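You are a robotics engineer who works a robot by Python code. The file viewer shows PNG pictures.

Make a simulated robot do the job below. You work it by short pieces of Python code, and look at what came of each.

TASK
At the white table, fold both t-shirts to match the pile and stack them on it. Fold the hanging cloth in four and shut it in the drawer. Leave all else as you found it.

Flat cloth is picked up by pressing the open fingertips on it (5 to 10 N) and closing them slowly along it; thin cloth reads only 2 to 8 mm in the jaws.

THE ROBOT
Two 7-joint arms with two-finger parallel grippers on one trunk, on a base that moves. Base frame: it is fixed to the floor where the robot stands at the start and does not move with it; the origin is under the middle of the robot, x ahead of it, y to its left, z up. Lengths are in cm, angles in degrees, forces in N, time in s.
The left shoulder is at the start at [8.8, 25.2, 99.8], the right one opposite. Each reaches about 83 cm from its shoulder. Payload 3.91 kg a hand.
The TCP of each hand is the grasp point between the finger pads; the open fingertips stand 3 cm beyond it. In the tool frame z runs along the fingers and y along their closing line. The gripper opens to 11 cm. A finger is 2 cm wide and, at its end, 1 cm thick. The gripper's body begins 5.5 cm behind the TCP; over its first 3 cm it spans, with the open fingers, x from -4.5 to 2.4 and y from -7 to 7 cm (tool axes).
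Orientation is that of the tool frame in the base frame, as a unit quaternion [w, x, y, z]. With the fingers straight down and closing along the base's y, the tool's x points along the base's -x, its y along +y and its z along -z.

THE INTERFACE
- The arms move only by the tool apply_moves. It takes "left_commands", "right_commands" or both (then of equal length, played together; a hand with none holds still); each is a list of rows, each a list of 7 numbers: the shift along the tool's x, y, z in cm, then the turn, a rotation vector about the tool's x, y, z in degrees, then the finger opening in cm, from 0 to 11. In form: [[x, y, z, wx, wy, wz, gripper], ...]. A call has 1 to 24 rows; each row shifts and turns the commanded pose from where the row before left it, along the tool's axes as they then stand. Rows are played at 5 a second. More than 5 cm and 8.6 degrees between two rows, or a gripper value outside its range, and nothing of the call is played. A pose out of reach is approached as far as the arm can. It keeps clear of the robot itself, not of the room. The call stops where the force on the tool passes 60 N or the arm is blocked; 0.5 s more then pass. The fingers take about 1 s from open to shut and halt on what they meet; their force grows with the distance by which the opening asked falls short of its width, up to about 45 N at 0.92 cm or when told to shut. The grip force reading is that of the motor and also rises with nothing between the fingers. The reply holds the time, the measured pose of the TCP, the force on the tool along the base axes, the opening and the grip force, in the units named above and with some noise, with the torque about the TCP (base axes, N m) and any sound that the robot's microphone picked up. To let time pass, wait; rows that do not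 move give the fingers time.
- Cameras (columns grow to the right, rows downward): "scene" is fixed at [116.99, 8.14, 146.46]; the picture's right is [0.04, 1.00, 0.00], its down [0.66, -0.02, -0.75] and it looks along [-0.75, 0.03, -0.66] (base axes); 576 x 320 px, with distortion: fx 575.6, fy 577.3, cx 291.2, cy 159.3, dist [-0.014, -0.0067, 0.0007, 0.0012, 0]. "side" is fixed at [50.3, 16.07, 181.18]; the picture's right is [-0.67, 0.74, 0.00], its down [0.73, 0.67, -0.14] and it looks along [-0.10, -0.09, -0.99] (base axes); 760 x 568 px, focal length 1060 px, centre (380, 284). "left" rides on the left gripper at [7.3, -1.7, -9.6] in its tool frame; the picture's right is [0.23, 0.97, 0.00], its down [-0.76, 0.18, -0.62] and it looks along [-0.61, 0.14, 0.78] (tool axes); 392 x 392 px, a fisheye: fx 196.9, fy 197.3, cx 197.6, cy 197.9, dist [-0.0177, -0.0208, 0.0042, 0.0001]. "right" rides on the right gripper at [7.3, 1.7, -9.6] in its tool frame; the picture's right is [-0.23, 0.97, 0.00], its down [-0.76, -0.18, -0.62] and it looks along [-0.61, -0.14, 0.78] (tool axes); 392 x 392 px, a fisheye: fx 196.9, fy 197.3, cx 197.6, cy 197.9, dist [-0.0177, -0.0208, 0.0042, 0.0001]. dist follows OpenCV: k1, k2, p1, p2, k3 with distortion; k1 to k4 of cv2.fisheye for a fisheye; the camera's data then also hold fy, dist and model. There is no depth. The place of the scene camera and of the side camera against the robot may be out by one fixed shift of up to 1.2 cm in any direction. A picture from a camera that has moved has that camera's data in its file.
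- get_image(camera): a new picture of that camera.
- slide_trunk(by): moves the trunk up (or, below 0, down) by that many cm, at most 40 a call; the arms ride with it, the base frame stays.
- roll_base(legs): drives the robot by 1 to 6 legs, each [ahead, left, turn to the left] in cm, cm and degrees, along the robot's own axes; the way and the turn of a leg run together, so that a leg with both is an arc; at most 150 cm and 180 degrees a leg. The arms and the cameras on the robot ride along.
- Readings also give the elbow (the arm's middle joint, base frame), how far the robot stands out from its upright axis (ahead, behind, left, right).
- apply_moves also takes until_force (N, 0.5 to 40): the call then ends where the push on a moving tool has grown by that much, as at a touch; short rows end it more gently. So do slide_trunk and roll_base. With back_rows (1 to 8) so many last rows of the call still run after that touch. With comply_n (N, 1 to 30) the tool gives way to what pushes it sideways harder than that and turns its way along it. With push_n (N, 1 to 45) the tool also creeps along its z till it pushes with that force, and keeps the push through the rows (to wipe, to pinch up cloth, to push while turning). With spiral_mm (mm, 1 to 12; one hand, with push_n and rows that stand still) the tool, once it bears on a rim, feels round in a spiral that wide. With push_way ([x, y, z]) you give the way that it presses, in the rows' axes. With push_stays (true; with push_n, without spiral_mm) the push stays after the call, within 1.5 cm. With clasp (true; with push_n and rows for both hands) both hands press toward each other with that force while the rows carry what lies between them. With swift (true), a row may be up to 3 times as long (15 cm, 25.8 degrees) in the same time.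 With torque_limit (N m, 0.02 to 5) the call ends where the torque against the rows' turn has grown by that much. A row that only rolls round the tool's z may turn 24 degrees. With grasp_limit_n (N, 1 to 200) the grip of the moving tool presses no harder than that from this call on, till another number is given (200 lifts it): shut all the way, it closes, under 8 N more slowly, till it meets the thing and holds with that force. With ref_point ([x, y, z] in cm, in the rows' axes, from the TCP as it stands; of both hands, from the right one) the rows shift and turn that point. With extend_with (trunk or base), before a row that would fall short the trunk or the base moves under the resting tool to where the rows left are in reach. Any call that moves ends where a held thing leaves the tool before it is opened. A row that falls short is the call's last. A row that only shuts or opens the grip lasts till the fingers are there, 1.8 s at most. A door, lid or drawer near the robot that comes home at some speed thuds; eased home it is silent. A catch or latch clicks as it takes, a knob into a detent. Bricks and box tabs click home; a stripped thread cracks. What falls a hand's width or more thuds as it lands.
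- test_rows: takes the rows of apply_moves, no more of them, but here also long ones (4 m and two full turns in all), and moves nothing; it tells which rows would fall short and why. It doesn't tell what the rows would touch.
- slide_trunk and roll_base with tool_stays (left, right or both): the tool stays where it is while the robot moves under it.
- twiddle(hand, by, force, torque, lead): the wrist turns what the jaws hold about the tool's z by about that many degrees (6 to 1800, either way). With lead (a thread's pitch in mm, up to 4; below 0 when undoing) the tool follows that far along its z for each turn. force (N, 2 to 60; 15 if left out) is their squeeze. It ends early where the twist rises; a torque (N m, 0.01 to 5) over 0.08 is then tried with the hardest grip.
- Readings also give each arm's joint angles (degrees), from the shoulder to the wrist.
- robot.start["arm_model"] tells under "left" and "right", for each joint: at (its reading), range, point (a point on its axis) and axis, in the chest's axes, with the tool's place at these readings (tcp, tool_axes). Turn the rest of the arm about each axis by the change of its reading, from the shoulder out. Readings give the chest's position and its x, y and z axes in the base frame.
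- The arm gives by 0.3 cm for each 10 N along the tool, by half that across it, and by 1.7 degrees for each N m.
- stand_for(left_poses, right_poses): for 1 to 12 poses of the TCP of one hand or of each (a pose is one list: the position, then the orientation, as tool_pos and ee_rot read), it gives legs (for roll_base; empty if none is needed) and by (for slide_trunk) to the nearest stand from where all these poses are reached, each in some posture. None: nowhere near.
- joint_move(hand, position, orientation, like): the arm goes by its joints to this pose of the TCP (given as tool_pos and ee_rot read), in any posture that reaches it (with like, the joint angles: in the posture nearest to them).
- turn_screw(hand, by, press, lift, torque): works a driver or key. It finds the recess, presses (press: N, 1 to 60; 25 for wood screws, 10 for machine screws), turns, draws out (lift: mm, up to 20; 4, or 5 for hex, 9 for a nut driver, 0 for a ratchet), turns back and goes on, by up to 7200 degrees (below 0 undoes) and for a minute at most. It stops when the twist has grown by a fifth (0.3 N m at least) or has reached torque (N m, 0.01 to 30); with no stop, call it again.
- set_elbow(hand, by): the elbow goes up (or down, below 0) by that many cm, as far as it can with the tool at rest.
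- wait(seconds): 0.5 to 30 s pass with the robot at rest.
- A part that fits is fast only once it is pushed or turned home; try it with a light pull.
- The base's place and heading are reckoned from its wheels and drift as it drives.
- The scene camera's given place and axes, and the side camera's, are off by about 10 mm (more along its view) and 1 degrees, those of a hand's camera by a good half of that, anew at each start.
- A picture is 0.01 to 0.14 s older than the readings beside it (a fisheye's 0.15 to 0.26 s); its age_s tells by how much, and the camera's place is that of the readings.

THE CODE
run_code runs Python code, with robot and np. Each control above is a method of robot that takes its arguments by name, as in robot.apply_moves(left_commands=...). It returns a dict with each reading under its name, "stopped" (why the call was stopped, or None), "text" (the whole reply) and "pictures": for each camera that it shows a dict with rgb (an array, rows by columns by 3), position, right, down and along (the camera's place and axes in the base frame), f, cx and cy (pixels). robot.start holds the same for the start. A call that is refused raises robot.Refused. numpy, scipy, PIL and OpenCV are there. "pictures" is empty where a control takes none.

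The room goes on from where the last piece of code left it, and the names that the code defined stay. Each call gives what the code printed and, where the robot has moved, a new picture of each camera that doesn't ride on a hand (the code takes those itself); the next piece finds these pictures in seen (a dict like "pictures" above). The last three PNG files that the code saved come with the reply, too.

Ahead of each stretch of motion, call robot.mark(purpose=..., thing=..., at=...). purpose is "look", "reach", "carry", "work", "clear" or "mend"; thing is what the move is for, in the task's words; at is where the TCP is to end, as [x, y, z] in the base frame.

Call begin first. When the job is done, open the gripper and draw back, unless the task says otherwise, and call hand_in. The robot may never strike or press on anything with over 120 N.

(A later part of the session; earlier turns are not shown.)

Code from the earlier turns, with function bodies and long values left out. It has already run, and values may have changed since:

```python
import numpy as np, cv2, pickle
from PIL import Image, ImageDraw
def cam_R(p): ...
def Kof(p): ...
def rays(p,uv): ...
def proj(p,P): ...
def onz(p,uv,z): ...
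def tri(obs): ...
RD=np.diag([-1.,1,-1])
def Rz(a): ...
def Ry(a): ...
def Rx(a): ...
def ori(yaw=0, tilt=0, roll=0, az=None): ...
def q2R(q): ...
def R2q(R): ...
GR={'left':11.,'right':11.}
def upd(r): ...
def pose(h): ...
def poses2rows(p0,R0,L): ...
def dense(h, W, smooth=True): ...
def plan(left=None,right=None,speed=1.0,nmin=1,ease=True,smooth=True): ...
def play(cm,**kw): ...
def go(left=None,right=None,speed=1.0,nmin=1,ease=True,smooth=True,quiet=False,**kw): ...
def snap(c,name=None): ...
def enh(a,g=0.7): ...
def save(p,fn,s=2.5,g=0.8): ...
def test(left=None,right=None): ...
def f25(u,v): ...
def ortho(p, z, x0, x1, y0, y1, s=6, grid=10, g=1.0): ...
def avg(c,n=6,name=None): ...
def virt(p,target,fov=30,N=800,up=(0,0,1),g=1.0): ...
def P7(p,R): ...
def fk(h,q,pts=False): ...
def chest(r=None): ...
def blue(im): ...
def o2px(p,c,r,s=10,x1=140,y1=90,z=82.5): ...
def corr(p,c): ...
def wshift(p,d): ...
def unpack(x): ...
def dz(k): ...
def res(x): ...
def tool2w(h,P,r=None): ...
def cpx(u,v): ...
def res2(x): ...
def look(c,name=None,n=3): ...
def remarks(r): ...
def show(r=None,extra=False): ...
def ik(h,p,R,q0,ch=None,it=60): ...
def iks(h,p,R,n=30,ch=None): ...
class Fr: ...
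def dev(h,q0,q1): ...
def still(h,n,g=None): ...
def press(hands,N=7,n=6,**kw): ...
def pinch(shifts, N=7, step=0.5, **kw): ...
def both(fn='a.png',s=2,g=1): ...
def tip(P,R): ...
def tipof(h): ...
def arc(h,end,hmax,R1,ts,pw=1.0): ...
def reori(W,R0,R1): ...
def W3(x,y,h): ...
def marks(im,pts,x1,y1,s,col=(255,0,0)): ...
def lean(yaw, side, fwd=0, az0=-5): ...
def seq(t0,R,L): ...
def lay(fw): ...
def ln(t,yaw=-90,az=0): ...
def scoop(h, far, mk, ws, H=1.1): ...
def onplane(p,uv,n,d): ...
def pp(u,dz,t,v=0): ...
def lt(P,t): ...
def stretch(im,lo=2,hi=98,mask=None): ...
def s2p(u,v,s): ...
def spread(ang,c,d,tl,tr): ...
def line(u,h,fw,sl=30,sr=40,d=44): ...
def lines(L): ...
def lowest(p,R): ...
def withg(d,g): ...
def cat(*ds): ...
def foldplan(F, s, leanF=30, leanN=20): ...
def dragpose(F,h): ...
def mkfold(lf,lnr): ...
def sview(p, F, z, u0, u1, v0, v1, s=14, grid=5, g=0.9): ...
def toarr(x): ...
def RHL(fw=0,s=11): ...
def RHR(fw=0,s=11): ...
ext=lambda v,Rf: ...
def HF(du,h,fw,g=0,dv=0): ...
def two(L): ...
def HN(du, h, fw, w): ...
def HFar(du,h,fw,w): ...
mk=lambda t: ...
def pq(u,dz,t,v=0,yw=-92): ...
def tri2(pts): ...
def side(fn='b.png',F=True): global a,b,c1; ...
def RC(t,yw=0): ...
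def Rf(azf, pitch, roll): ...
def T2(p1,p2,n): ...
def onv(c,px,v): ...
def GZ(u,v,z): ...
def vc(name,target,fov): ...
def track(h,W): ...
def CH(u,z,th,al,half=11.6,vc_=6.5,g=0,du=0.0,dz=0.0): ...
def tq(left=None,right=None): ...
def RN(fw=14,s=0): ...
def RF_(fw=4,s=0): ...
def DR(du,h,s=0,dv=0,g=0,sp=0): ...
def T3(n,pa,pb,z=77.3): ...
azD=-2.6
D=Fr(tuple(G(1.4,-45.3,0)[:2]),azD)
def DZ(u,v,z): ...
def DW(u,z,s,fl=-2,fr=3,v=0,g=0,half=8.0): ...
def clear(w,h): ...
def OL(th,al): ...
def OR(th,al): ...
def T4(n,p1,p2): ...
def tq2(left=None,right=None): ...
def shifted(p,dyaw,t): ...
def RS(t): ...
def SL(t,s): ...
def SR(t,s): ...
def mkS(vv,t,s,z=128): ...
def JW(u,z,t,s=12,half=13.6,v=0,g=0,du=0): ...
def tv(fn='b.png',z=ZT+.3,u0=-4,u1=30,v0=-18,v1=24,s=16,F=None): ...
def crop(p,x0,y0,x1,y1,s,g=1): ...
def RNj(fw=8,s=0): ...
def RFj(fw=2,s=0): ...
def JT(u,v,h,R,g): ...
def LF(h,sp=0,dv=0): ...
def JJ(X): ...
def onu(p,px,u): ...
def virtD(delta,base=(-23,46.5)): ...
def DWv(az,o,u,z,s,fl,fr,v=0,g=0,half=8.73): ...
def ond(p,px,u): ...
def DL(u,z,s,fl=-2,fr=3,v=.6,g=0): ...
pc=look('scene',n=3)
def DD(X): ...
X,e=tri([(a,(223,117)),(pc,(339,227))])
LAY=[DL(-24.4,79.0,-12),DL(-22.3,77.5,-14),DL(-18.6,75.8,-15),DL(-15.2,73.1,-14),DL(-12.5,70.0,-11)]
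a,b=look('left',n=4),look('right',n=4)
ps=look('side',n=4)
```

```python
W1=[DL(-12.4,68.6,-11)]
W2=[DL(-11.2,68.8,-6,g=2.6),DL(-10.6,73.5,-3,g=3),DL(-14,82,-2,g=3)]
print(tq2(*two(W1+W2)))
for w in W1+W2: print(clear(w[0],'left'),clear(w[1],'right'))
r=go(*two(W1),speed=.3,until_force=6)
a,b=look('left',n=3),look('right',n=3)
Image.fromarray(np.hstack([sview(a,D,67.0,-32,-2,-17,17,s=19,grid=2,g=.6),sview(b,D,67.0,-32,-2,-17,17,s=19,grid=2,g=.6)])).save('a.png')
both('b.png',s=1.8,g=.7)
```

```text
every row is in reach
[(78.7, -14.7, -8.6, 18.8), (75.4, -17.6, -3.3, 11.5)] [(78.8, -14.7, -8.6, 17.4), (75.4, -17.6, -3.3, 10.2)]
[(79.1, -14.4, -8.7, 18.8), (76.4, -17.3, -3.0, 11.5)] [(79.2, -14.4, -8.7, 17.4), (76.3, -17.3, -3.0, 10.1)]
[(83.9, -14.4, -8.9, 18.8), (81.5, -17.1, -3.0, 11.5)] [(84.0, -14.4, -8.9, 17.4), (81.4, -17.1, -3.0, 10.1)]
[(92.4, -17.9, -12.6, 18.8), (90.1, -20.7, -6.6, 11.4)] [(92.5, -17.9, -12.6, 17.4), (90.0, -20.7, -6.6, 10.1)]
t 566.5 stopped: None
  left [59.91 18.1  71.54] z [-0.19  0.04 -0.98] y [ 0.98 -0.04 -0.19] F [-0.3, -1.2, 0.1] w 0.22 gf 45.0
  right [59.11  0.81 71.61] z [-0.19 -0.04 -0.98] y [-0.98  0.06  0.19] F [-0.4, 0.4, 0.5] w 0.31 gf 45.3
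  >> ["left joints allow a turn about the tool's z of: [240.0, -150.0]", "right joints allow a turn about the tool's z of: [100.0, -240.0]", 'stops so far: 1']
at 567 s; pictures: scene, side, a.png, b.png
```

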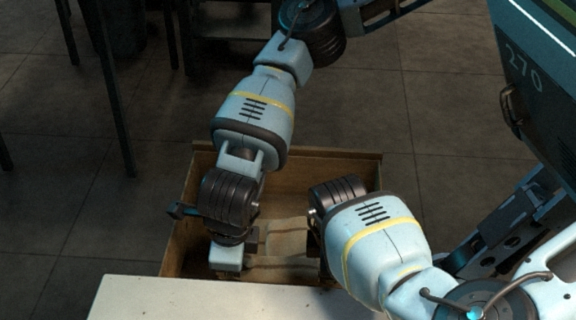

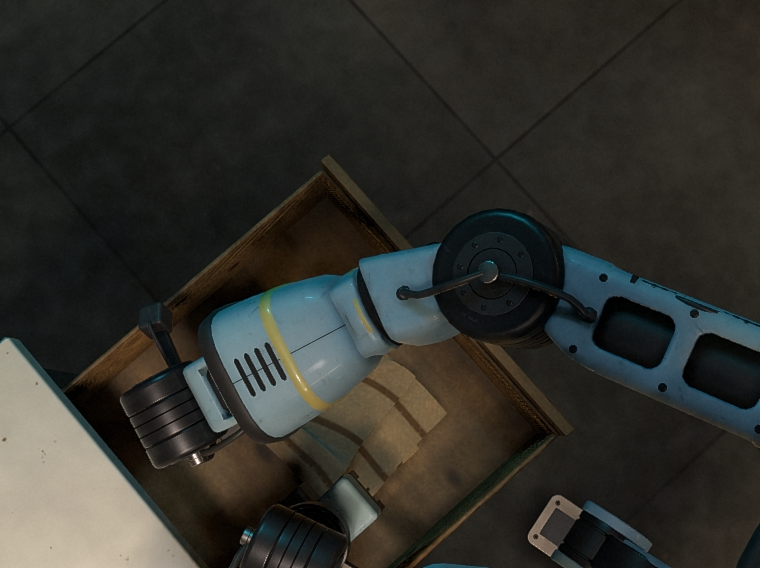

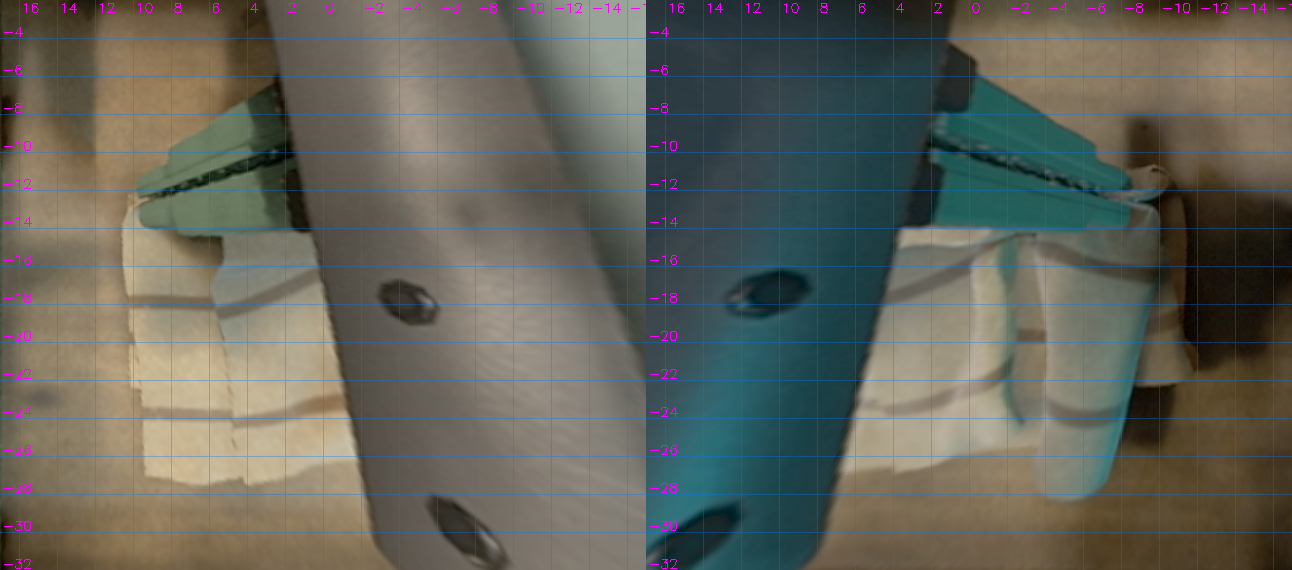

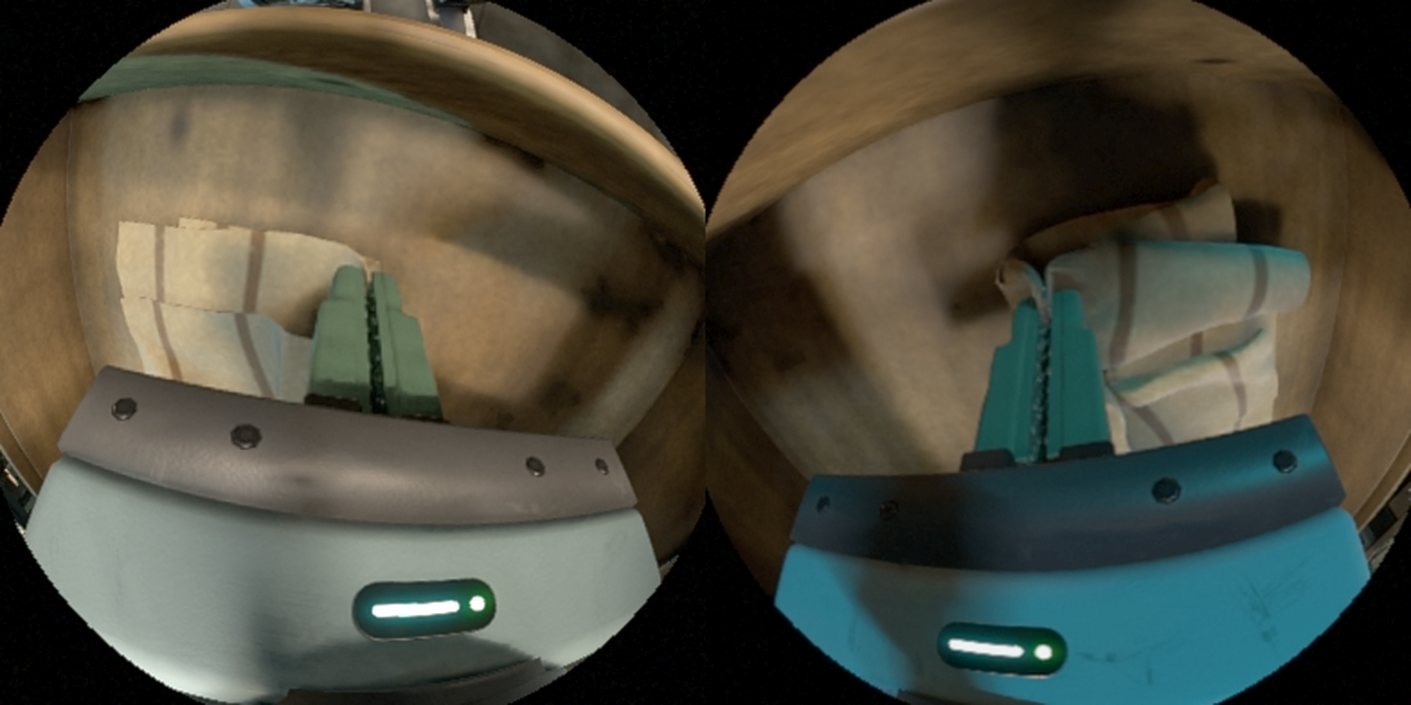

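```python
W1=[DL(-10.3,68.6,-2.5)]
W2=[DL(-10.1,69.8,-2,g=2.8),DL(-10.2,74,-2,g=3)]
print(tq2(*two(W1+W2)))
r=go(*two(W1),speed=.3,until_force=6)
if not r['stopped']:
    robot.mark(purpose='clear',thing='hanging cloth',at=[float(x) for x in W2[-1][0][0]])
    r=go(*two(W2),speed=.3)
a,b=look('left',n=3),look('right',n=3)
Image.fromarray(np.hstack([sview(a,D,67.0,-32,-2,-17,17,s=19,grid=2,g=.6),sview(b,D,67.0,-32,-2,-17,17,s=19,grid=2,g=.6)])).save('a.png')
both('b.png',s=1.8,g=.7)
```

```text
every row is in reach
t 567.8 stopped: None
  left [61.59 17.82 71.6 ] z [-0.04  0.04 -1.  ] y [ 1.   -0.05 -0.04] F [-0.3, -1.2, 0.1] w 0.22 gf 45.0
  right [60.81  0.81 71.57] z [-0.05 -0.05 -1.  ] y [-1.    0.05  0.04] F [-0.6, -0.4, 0.8] w 0.31 gf 45.0
  >> ["left joints allow a turn about the tool's z of: [240.0, -150.0]", "right joints allow a turn about the tool's z of: [100.0, -250.0]", 'stops so far: 1']
t 569.4 stopped: None
  left [61.71 18.04 77.04] z [-0.04  0.03 -1.  ] y [ 1.   -0.05 -0.04] F [0.0, -1.0, 0.0] w 2.88 gf 0.0
  right [60.96  0.71 76.96] z [-0.04 -0.05 -1.  ] y [-1.    0.04  0.04] F [-0.1, -0.5, -0.1] w 2.88 gf 0.0
  >> ["left joints allow a turn about the tool's z of: [240.0, -130.0]", "right joints allow a turn about the tool's z of: [120.0, -250.0]", 'stops so far: 1']
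at 569 s; pictures: scene, side, a.png, b.png
```

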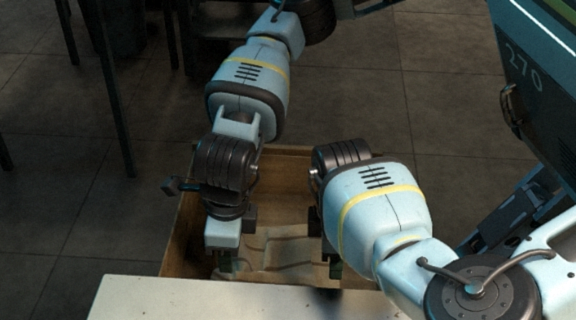

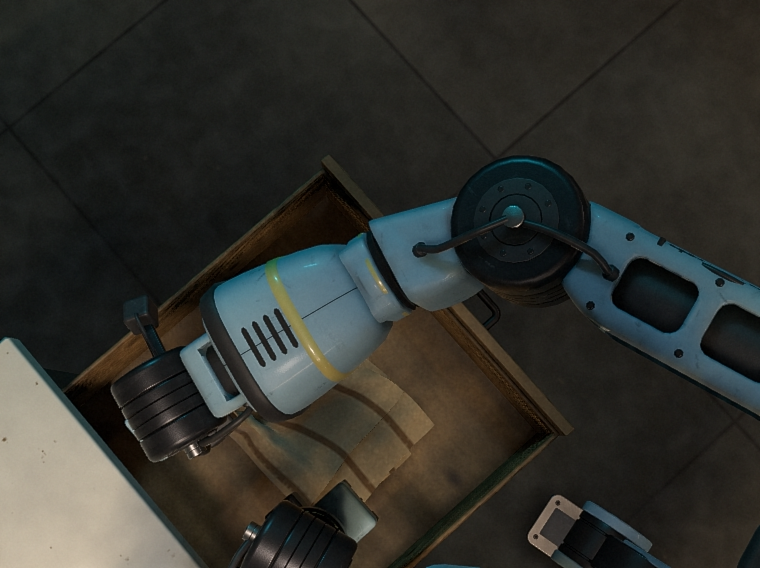

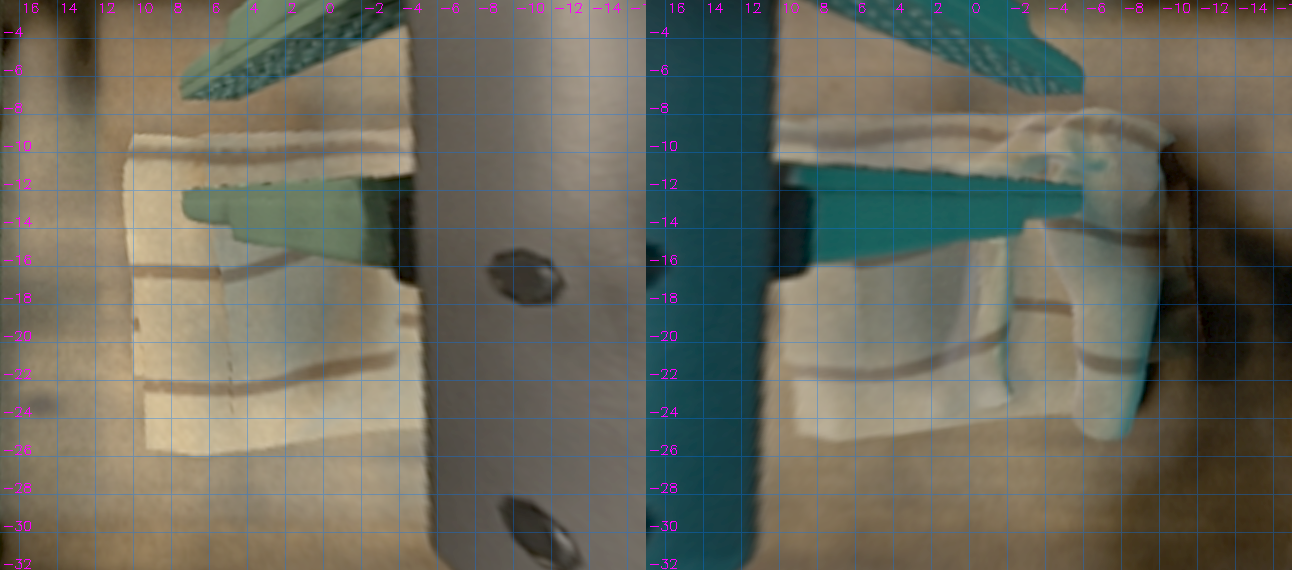

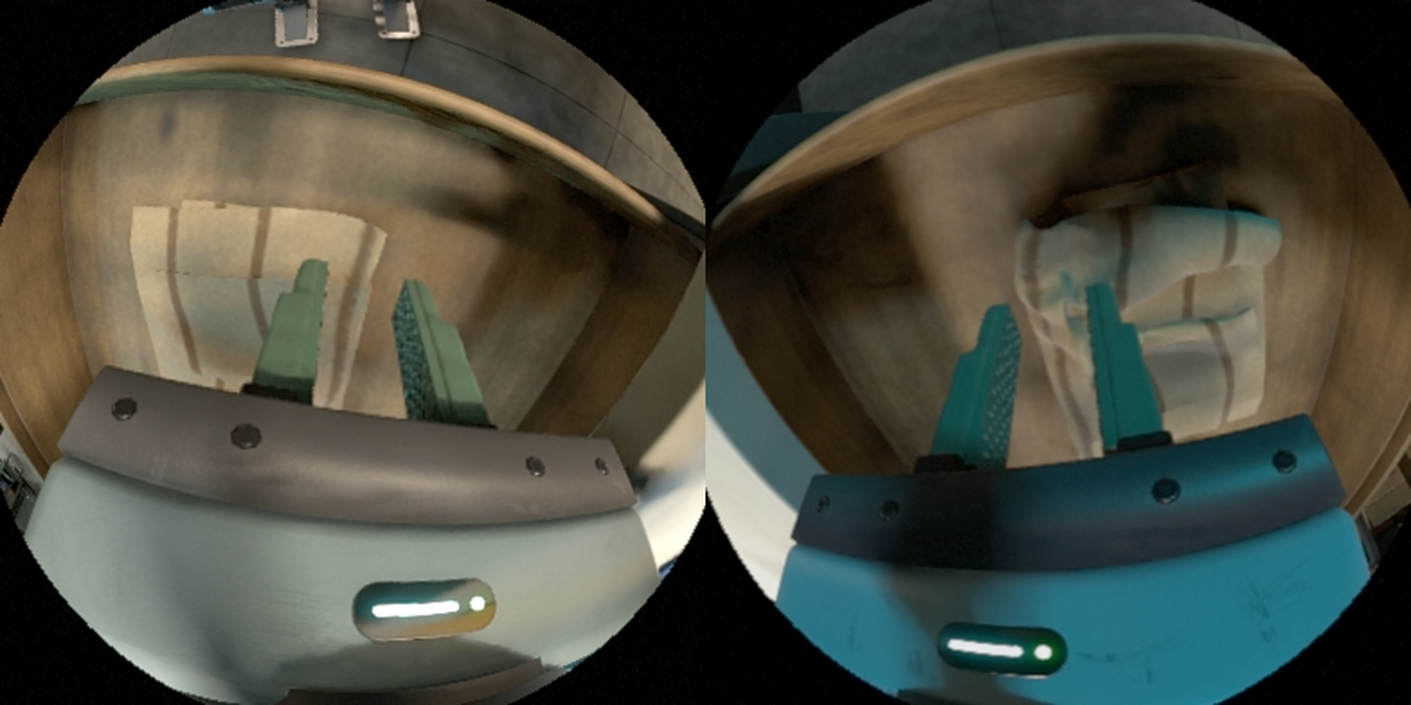

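```python
a,b=look('left',n=8),look('right',n=8); ps=look('side',n=8)
def st(im):
    x=np.asarray(im,float); lo,hi=np.percentile(x,2),np.percentile(x,99.5); return Image.fromarray(np.clip((x-lo)/(hi-lo)*255,0,255).astype(np.uint8))
st(sview(a,D,66.8,-28,-6,-6,14,s=45,grid=2,g=.7)).save('a.png')
st(sview(b,D,67.0,-28,-6,-14,8,s=45,grid=2,g=.45)).save('b.png')
st(crop(ps,220,340,460,530,5,.6)).save('c.png')
```

```text
at 569 s; pictures: a.png, b.png, c.png
```

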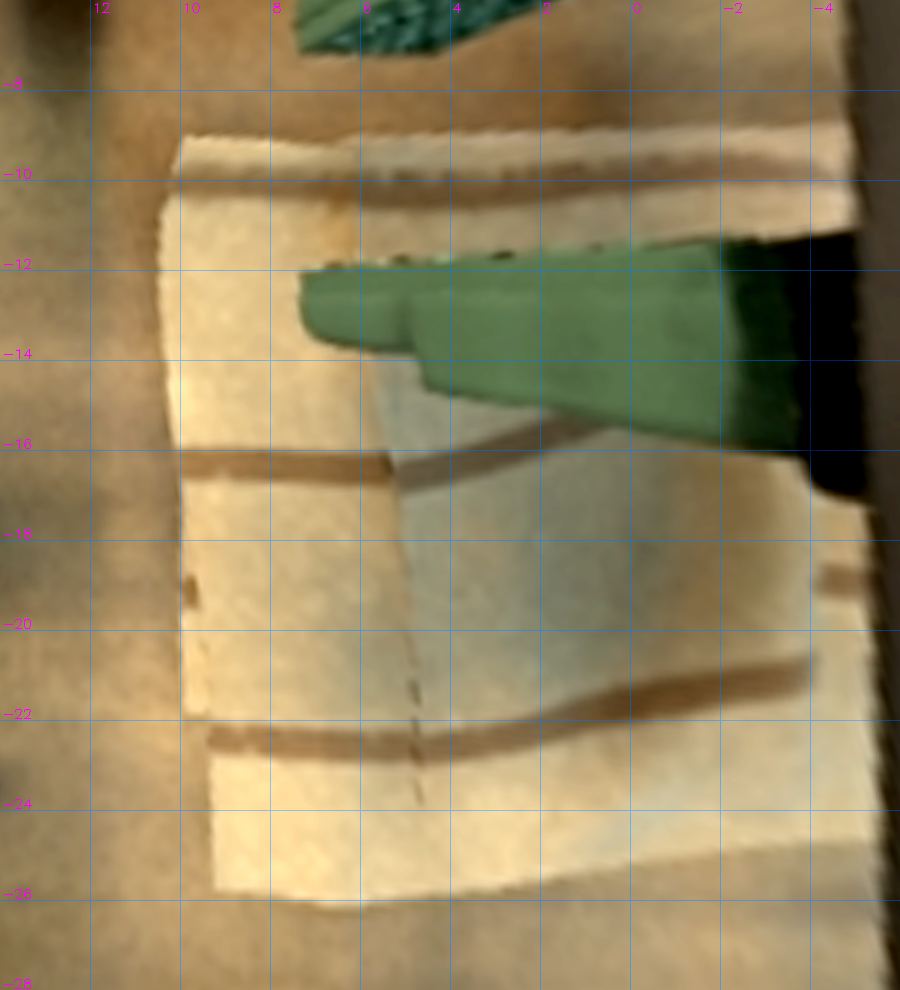

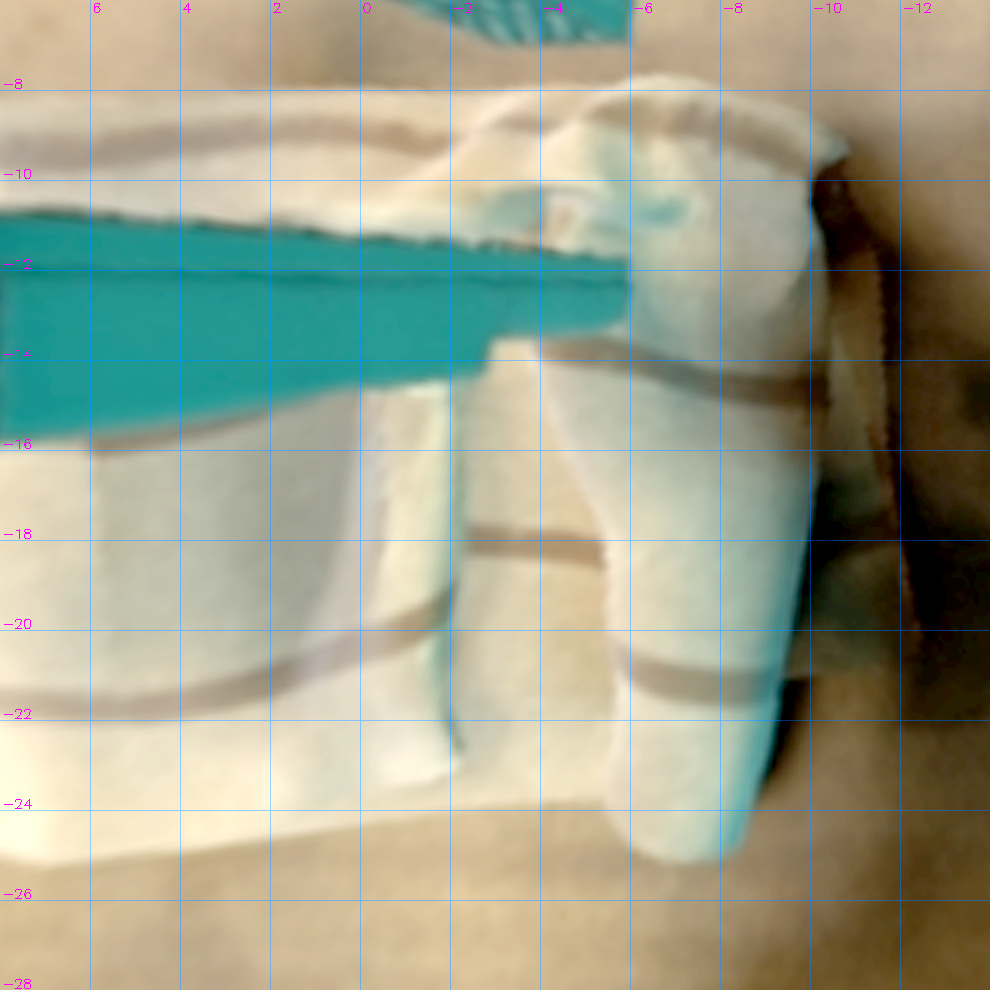

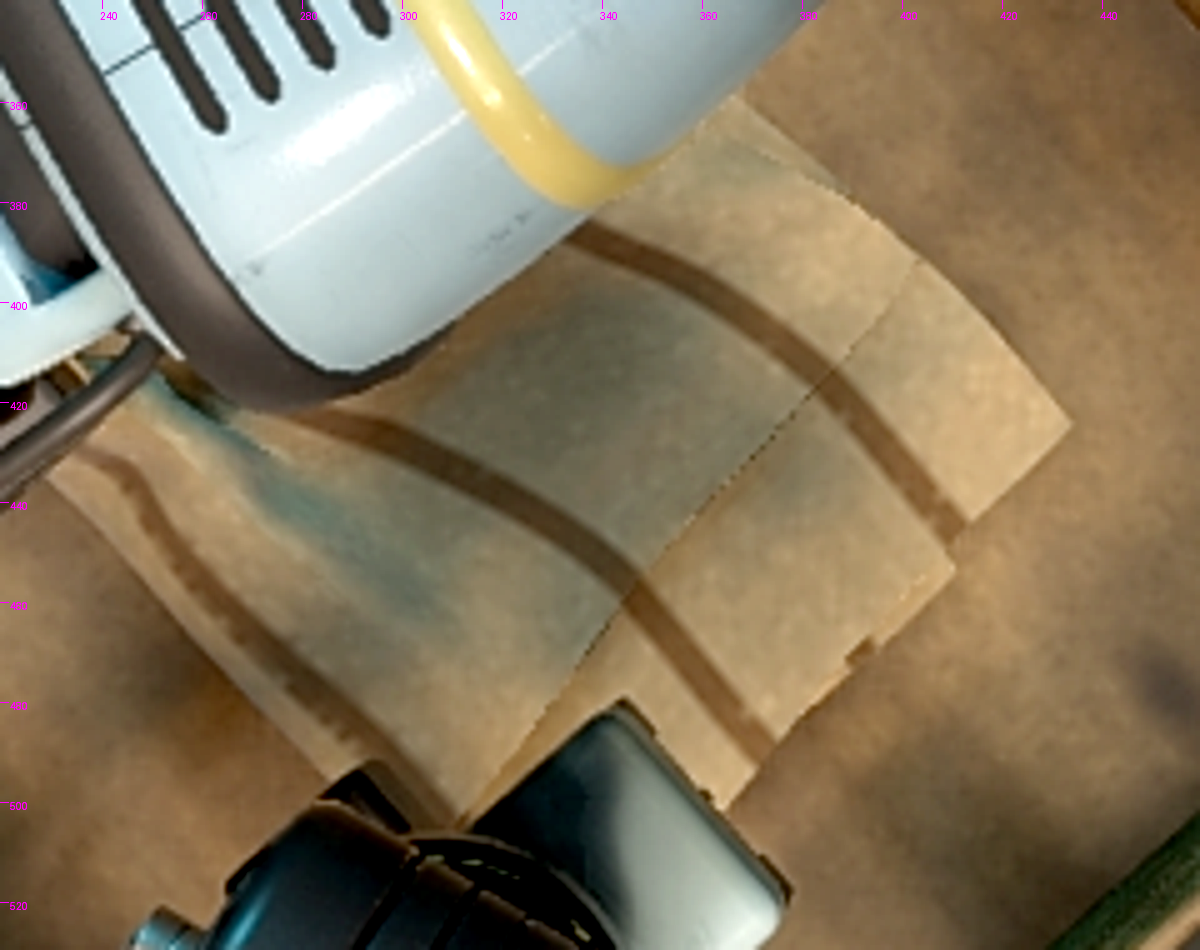

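```python
def RS(rot=10): return Rz(azD-180+rot)@RD
def DT(u,v,z,R,g): return (tip(DZ(u,v,z),R),R,g)
RLr=lean(azD-90,0,15,azD-90)
WL=[DT(-11,12,84,lean(azD-90,0,4,azD-90),3),DT(-6,19,94,lean(azD-90,0,10,azD-90),4),DT(-2,22,99,RLr,5)]
WR=[DT(-14,-8,78,Rz(azD-255)@RD,3.5),DT(-20.5,-4,77,Rz(azD-205)@RD,5),DT(-23.8,-.8,72.5,RS(),5.7)]
print(tq2(WL+WL[-1:]*2,WR+[DT(-24,-.5,66.5,RS(),5.7),DT(-22,1.5,66.5,RS(),9.7)]))
track('left',WL); track('right',WR+[DT(-24,-.5,66.5,RS(),5.7)])
for w in WR+[DT(-24,-.5,66.5,RS(),5.7)]: print(clear(w,'right'))
```

```text
left hand would fall short: row 3, 4, 5 (row 3: joint 4 at its end (1 is at the shoulder); short by 5.1 cm and 4.0 degrees; the last pose is in reach with the trunk moved by 10.0 cm; with extend_with the robot looks for a place from which the rows are in reach
   [105, 17, -95, 118, 73, -87, 84] 0.0 [91, 27, 108]
   [115, 29, -86, 142, 82, -94, 95] 0.0 [97, 30, 114]
   [121, 39, -77, 144, 91, -96, 95] 0.229 [101, 34, 117]
   [103, 18, -96, 78, -100, 78, 64] 0.001 [29, 11, 107]
   [105, 30, -101, 97, -102, 75, 22] 0.0 [22, 11, 108]
   [102, 34, -107, 103, -108, 69, -9] 0.002 [19, 12, 106]
   [97, 31, -110, 96, -112, 63, -10] 0.001 [21, 13, 103]
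[(88.3, -16.9, -10.6, 18.6), (86.5, -21.9, -6.6, 12.1)]
[(87.3, -17.8, -11.2, 12.0), (85.5, -27.5, -15.4, 11.4)]
[(82.8, -19.0, -13.4, 4.2), (81.0, -29.4, -20.2, 8.5)]
[(76.8, -19.2, -13.6, 3.9), (75.0, -29.6, -20.4, 8.2)]
at 569 s; pictures: scene, side
```

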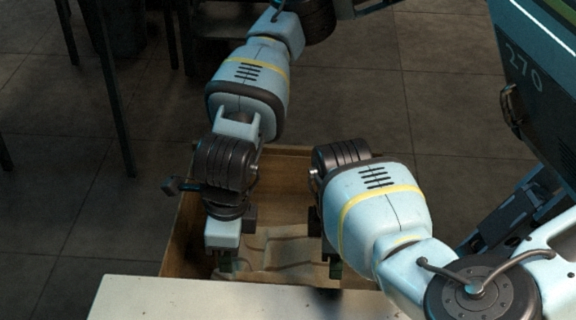

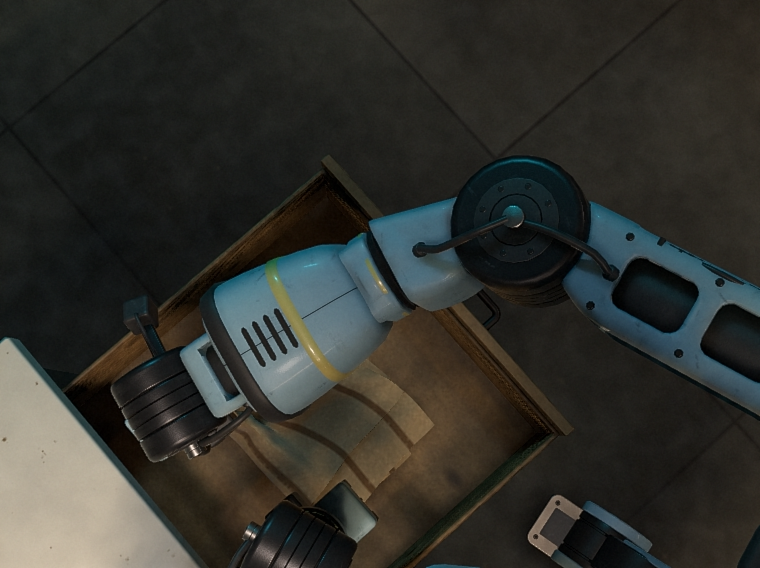

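```python
WL=[DT(-11,11,83,lean(azD-90,0,2,azD-90),3),DT(-7,13,90,lean(azD-90,0,5,azD-90),4),DT(0,14,94,lean(azD-85,0,8,azD-85),5)]
s_=tq2(WL,WR); print(s_)
if 'every row' in s_:
    robot.mark(purpose='reach',thing='hanging cloth',at=[float(x) for x in DT(-24,-.5,66.7,RS(),5.7)[0]])
    r=go(WL,WR,speed=.7)
    a,b=look('left',n=4),look('right',n=6); ps=look('side',n=4)
    st(sview(b,D,66.8,-30,-6,-14,14,s=36,grid=2,g=.6)).save('a.png')
    st(sview(a,D,66.8,-30,-6,-14,14,s=36,grid=2,g=.6)).save('b.png')
    both('c.png',s=1.8,g=.7)
```

```text
every row is in reach
t 573.9 stopped: None
  left [71.97 22.56 96.99] z [ 0.   -0.14 -0.99] y [ 1.    0.05 -0.  ] F [-0.1, -1.3, 0.0] w 5.08 gf 0.0
  right [47.56  8.58 75.49] z [ 0.  0. -1.] y [ 0.13 -0.99  0.  ] F [-0.2, -0.4, 0.1] w 5.67 gf 0.0
  >> ["left joints allow a turn about the tool's z of: [250.0, -90.0]", "right joints allow a turn about the tool's z of: [190.0, -160.0]", 'stops so far: 1']
at 574 s; pictures: scene, side, a.png, b.png, c.png
```

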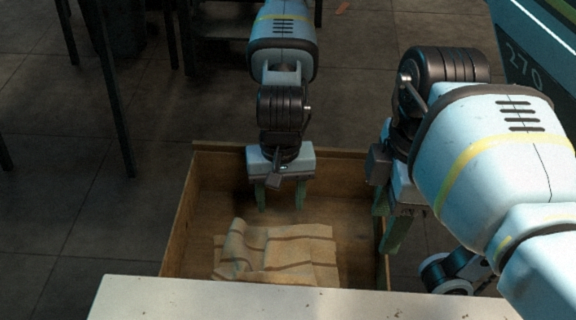

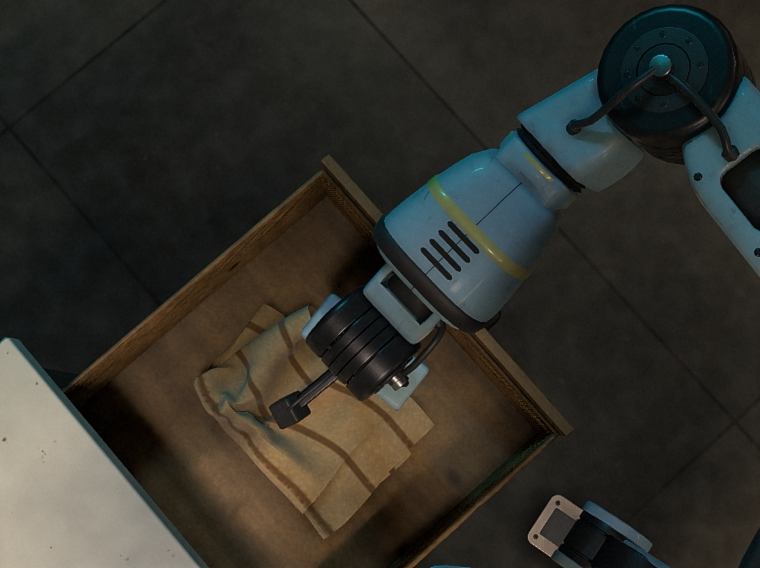

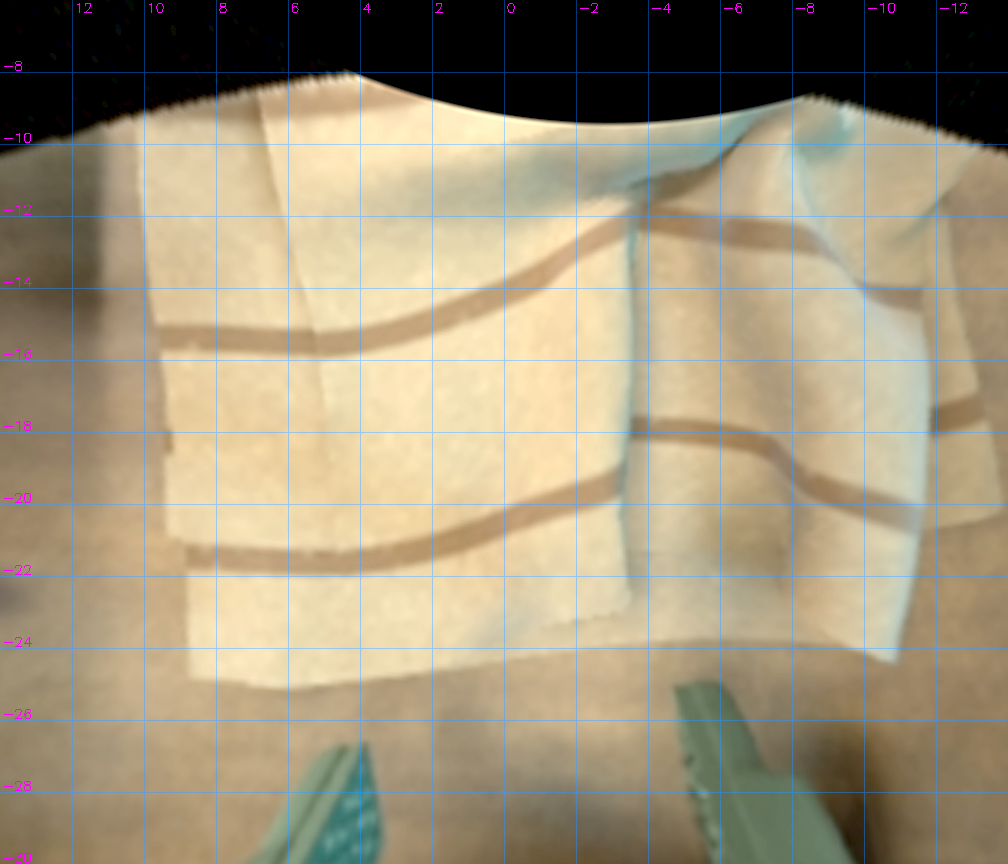

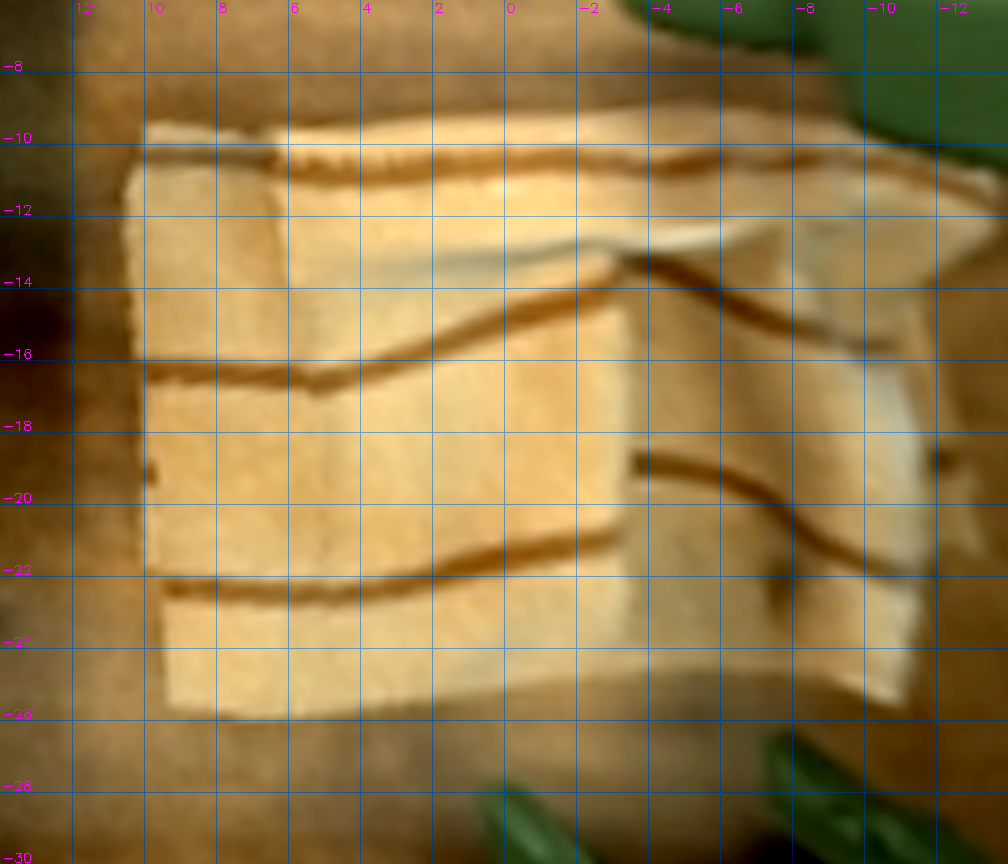

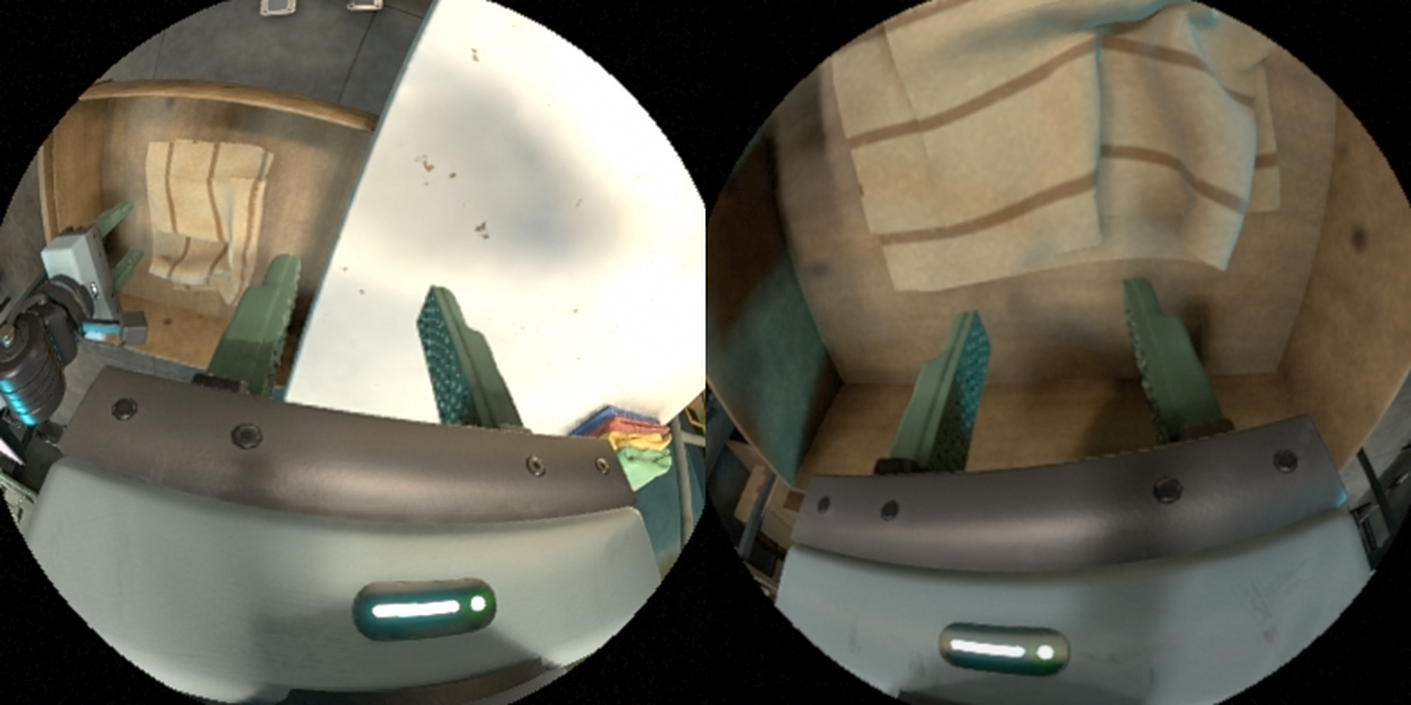

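```python
r=go(None,[DT(-23.55,-1.2,67.4,RS(8),6.3)],speed=.4)
r=press(['right'],4,6)
print(DD(tipof('right')))
a,b=both('c.png',s=1.8,g=.7)
st(sview(b,D,66.6,-28,-10,-14,14,s=36,grid=2,g=.6)).save('a.png')
```

```text
t 575.0 stopped: None
  left [71.96 22.56 96.99] z [ 0.   -0.14 -0.99] y [ 1.    0.04 -0.  ] F [0.1, -1.1, 0.1] w 5.08 gf 0.1
  right [47.7   8.17 70.37] z [-0.   -0.01 -1.  ] y [ 0.09 -1.    0.01] F [0.1, -0.4, 0.4] w 6.39 gf 0.0
  >> ["right joints allow a turn about the tool's z of: [190.0, -170.0]", 'stops so far: 1']
t 576.7 stopped: None
  left [71.96 22.59 96.99] z [ 0.   -0.14 -0.99] y [ 1.    0.05 -0.  ] F [-0.1, -0.9, 0.2] w 5.08 gf 0.1
  right [47.79  8.16 70.22] z [ 0.  0. -1.] y [ 0.1 -1.   0. ] F [-0.3, 0.3, 3.3] w 6.08 gf 0.5
  >> ["right joints allow a turn about the tool's z of: [190.0, -170.0]", 'stops so far: 1']
[-23.5  -1.2  67.2]
at 577 s; pictures: scene, side, c.png, a.png
```

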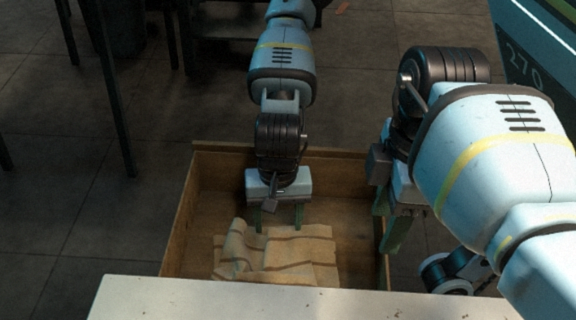

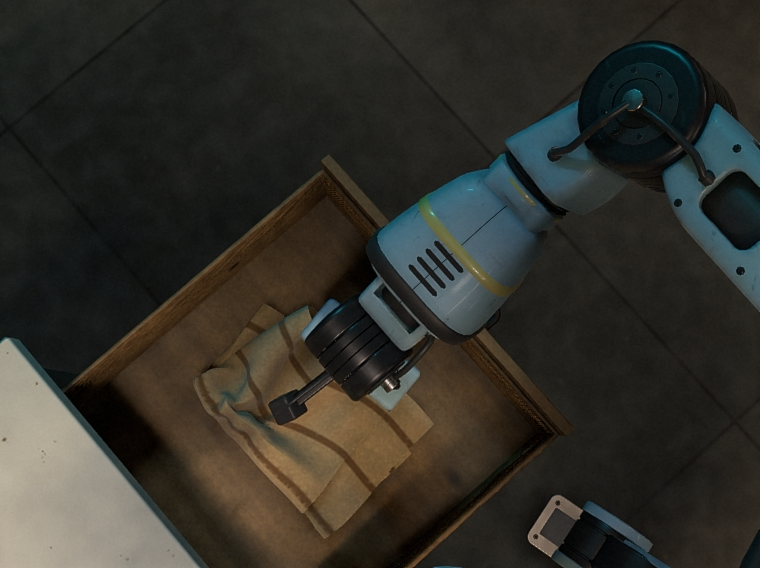

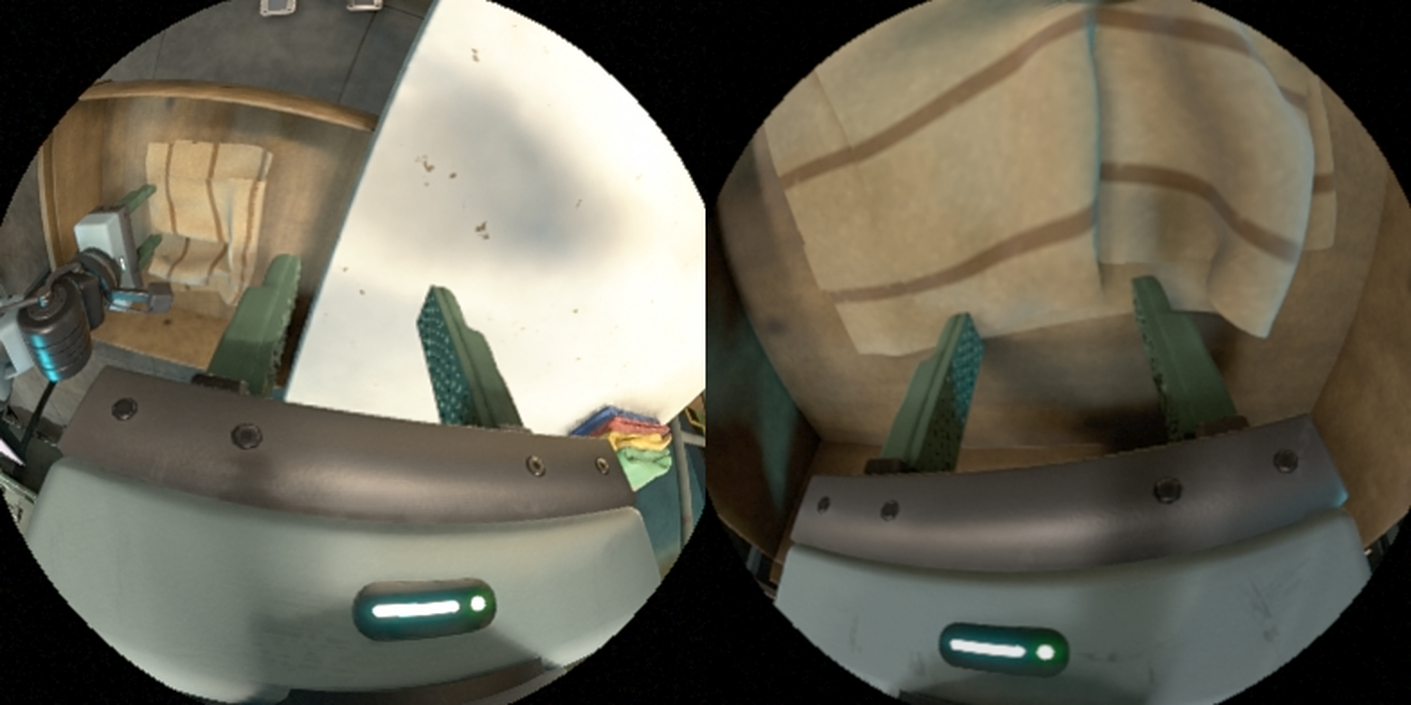

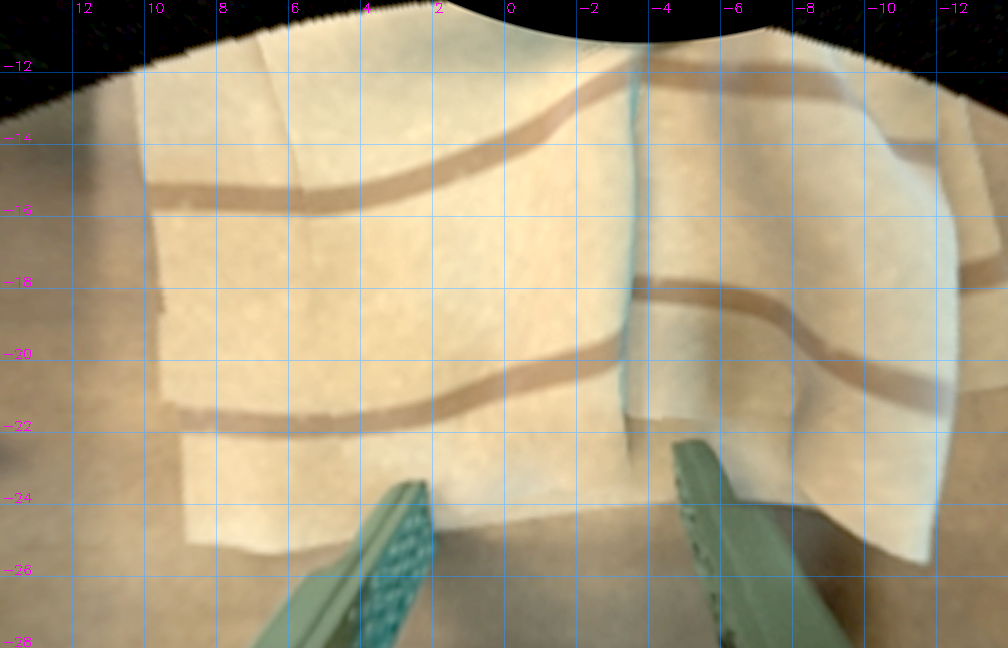

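```python
def slide(h,w,g1,n,N):
    d=pose(h)[1].T@np.array(w,float)/n
    rows=[[*map(float,d),0,0,0,float(g)] for g in np.linspace(GR[h],g1,n+1)[1:]]
    r=play({h+'_commands':rows},push_n=N); show(r); return r
U=Rz(azD)[:,0]; V=Rz(azD)[:,1]
robot.mark(purpose='work',thing='hanging cloth',at=[float(x) for x in pose('right')[0]+2.2*U+2.1*V])
r=slide('right',2.1*U,GR['right'],5,4)
print(DD(tipof('right')))
a,b=both('c.png',s=1.8,g=.7)
st(sview(b,D,66.9,-28,-8,-14,14,s=36,grid=2,g=.6)).save('a.png'); st(sview(a,D,66.9,-28,-4,-14,14,s=36,grid=2,g=.6)).save('b.png')
```

```text
t 578.6 stopped: None
  left [71.95 22.57 96.99] z [ 0.   -0.14 -0.99] y [ 1.    0.04 -0.  ] F [0.0, -0.8, 0.1] w 5.08 gf 0.0
  right [49.93  8.06 70.24] z [ 0. -0. -1.] y [ 0.09 -1.    0.  ] F [-1.0, -0.8, 3.2] w 6.08 gf 0.1
  >> ["right joints allow a turn about the tool's z of: [190.0, -170.0]", 'stops so far: 1']
[-21.4  -1.2  67.2]
at 579 s; pictures: scene, side, c.png, a.png, b.png
```

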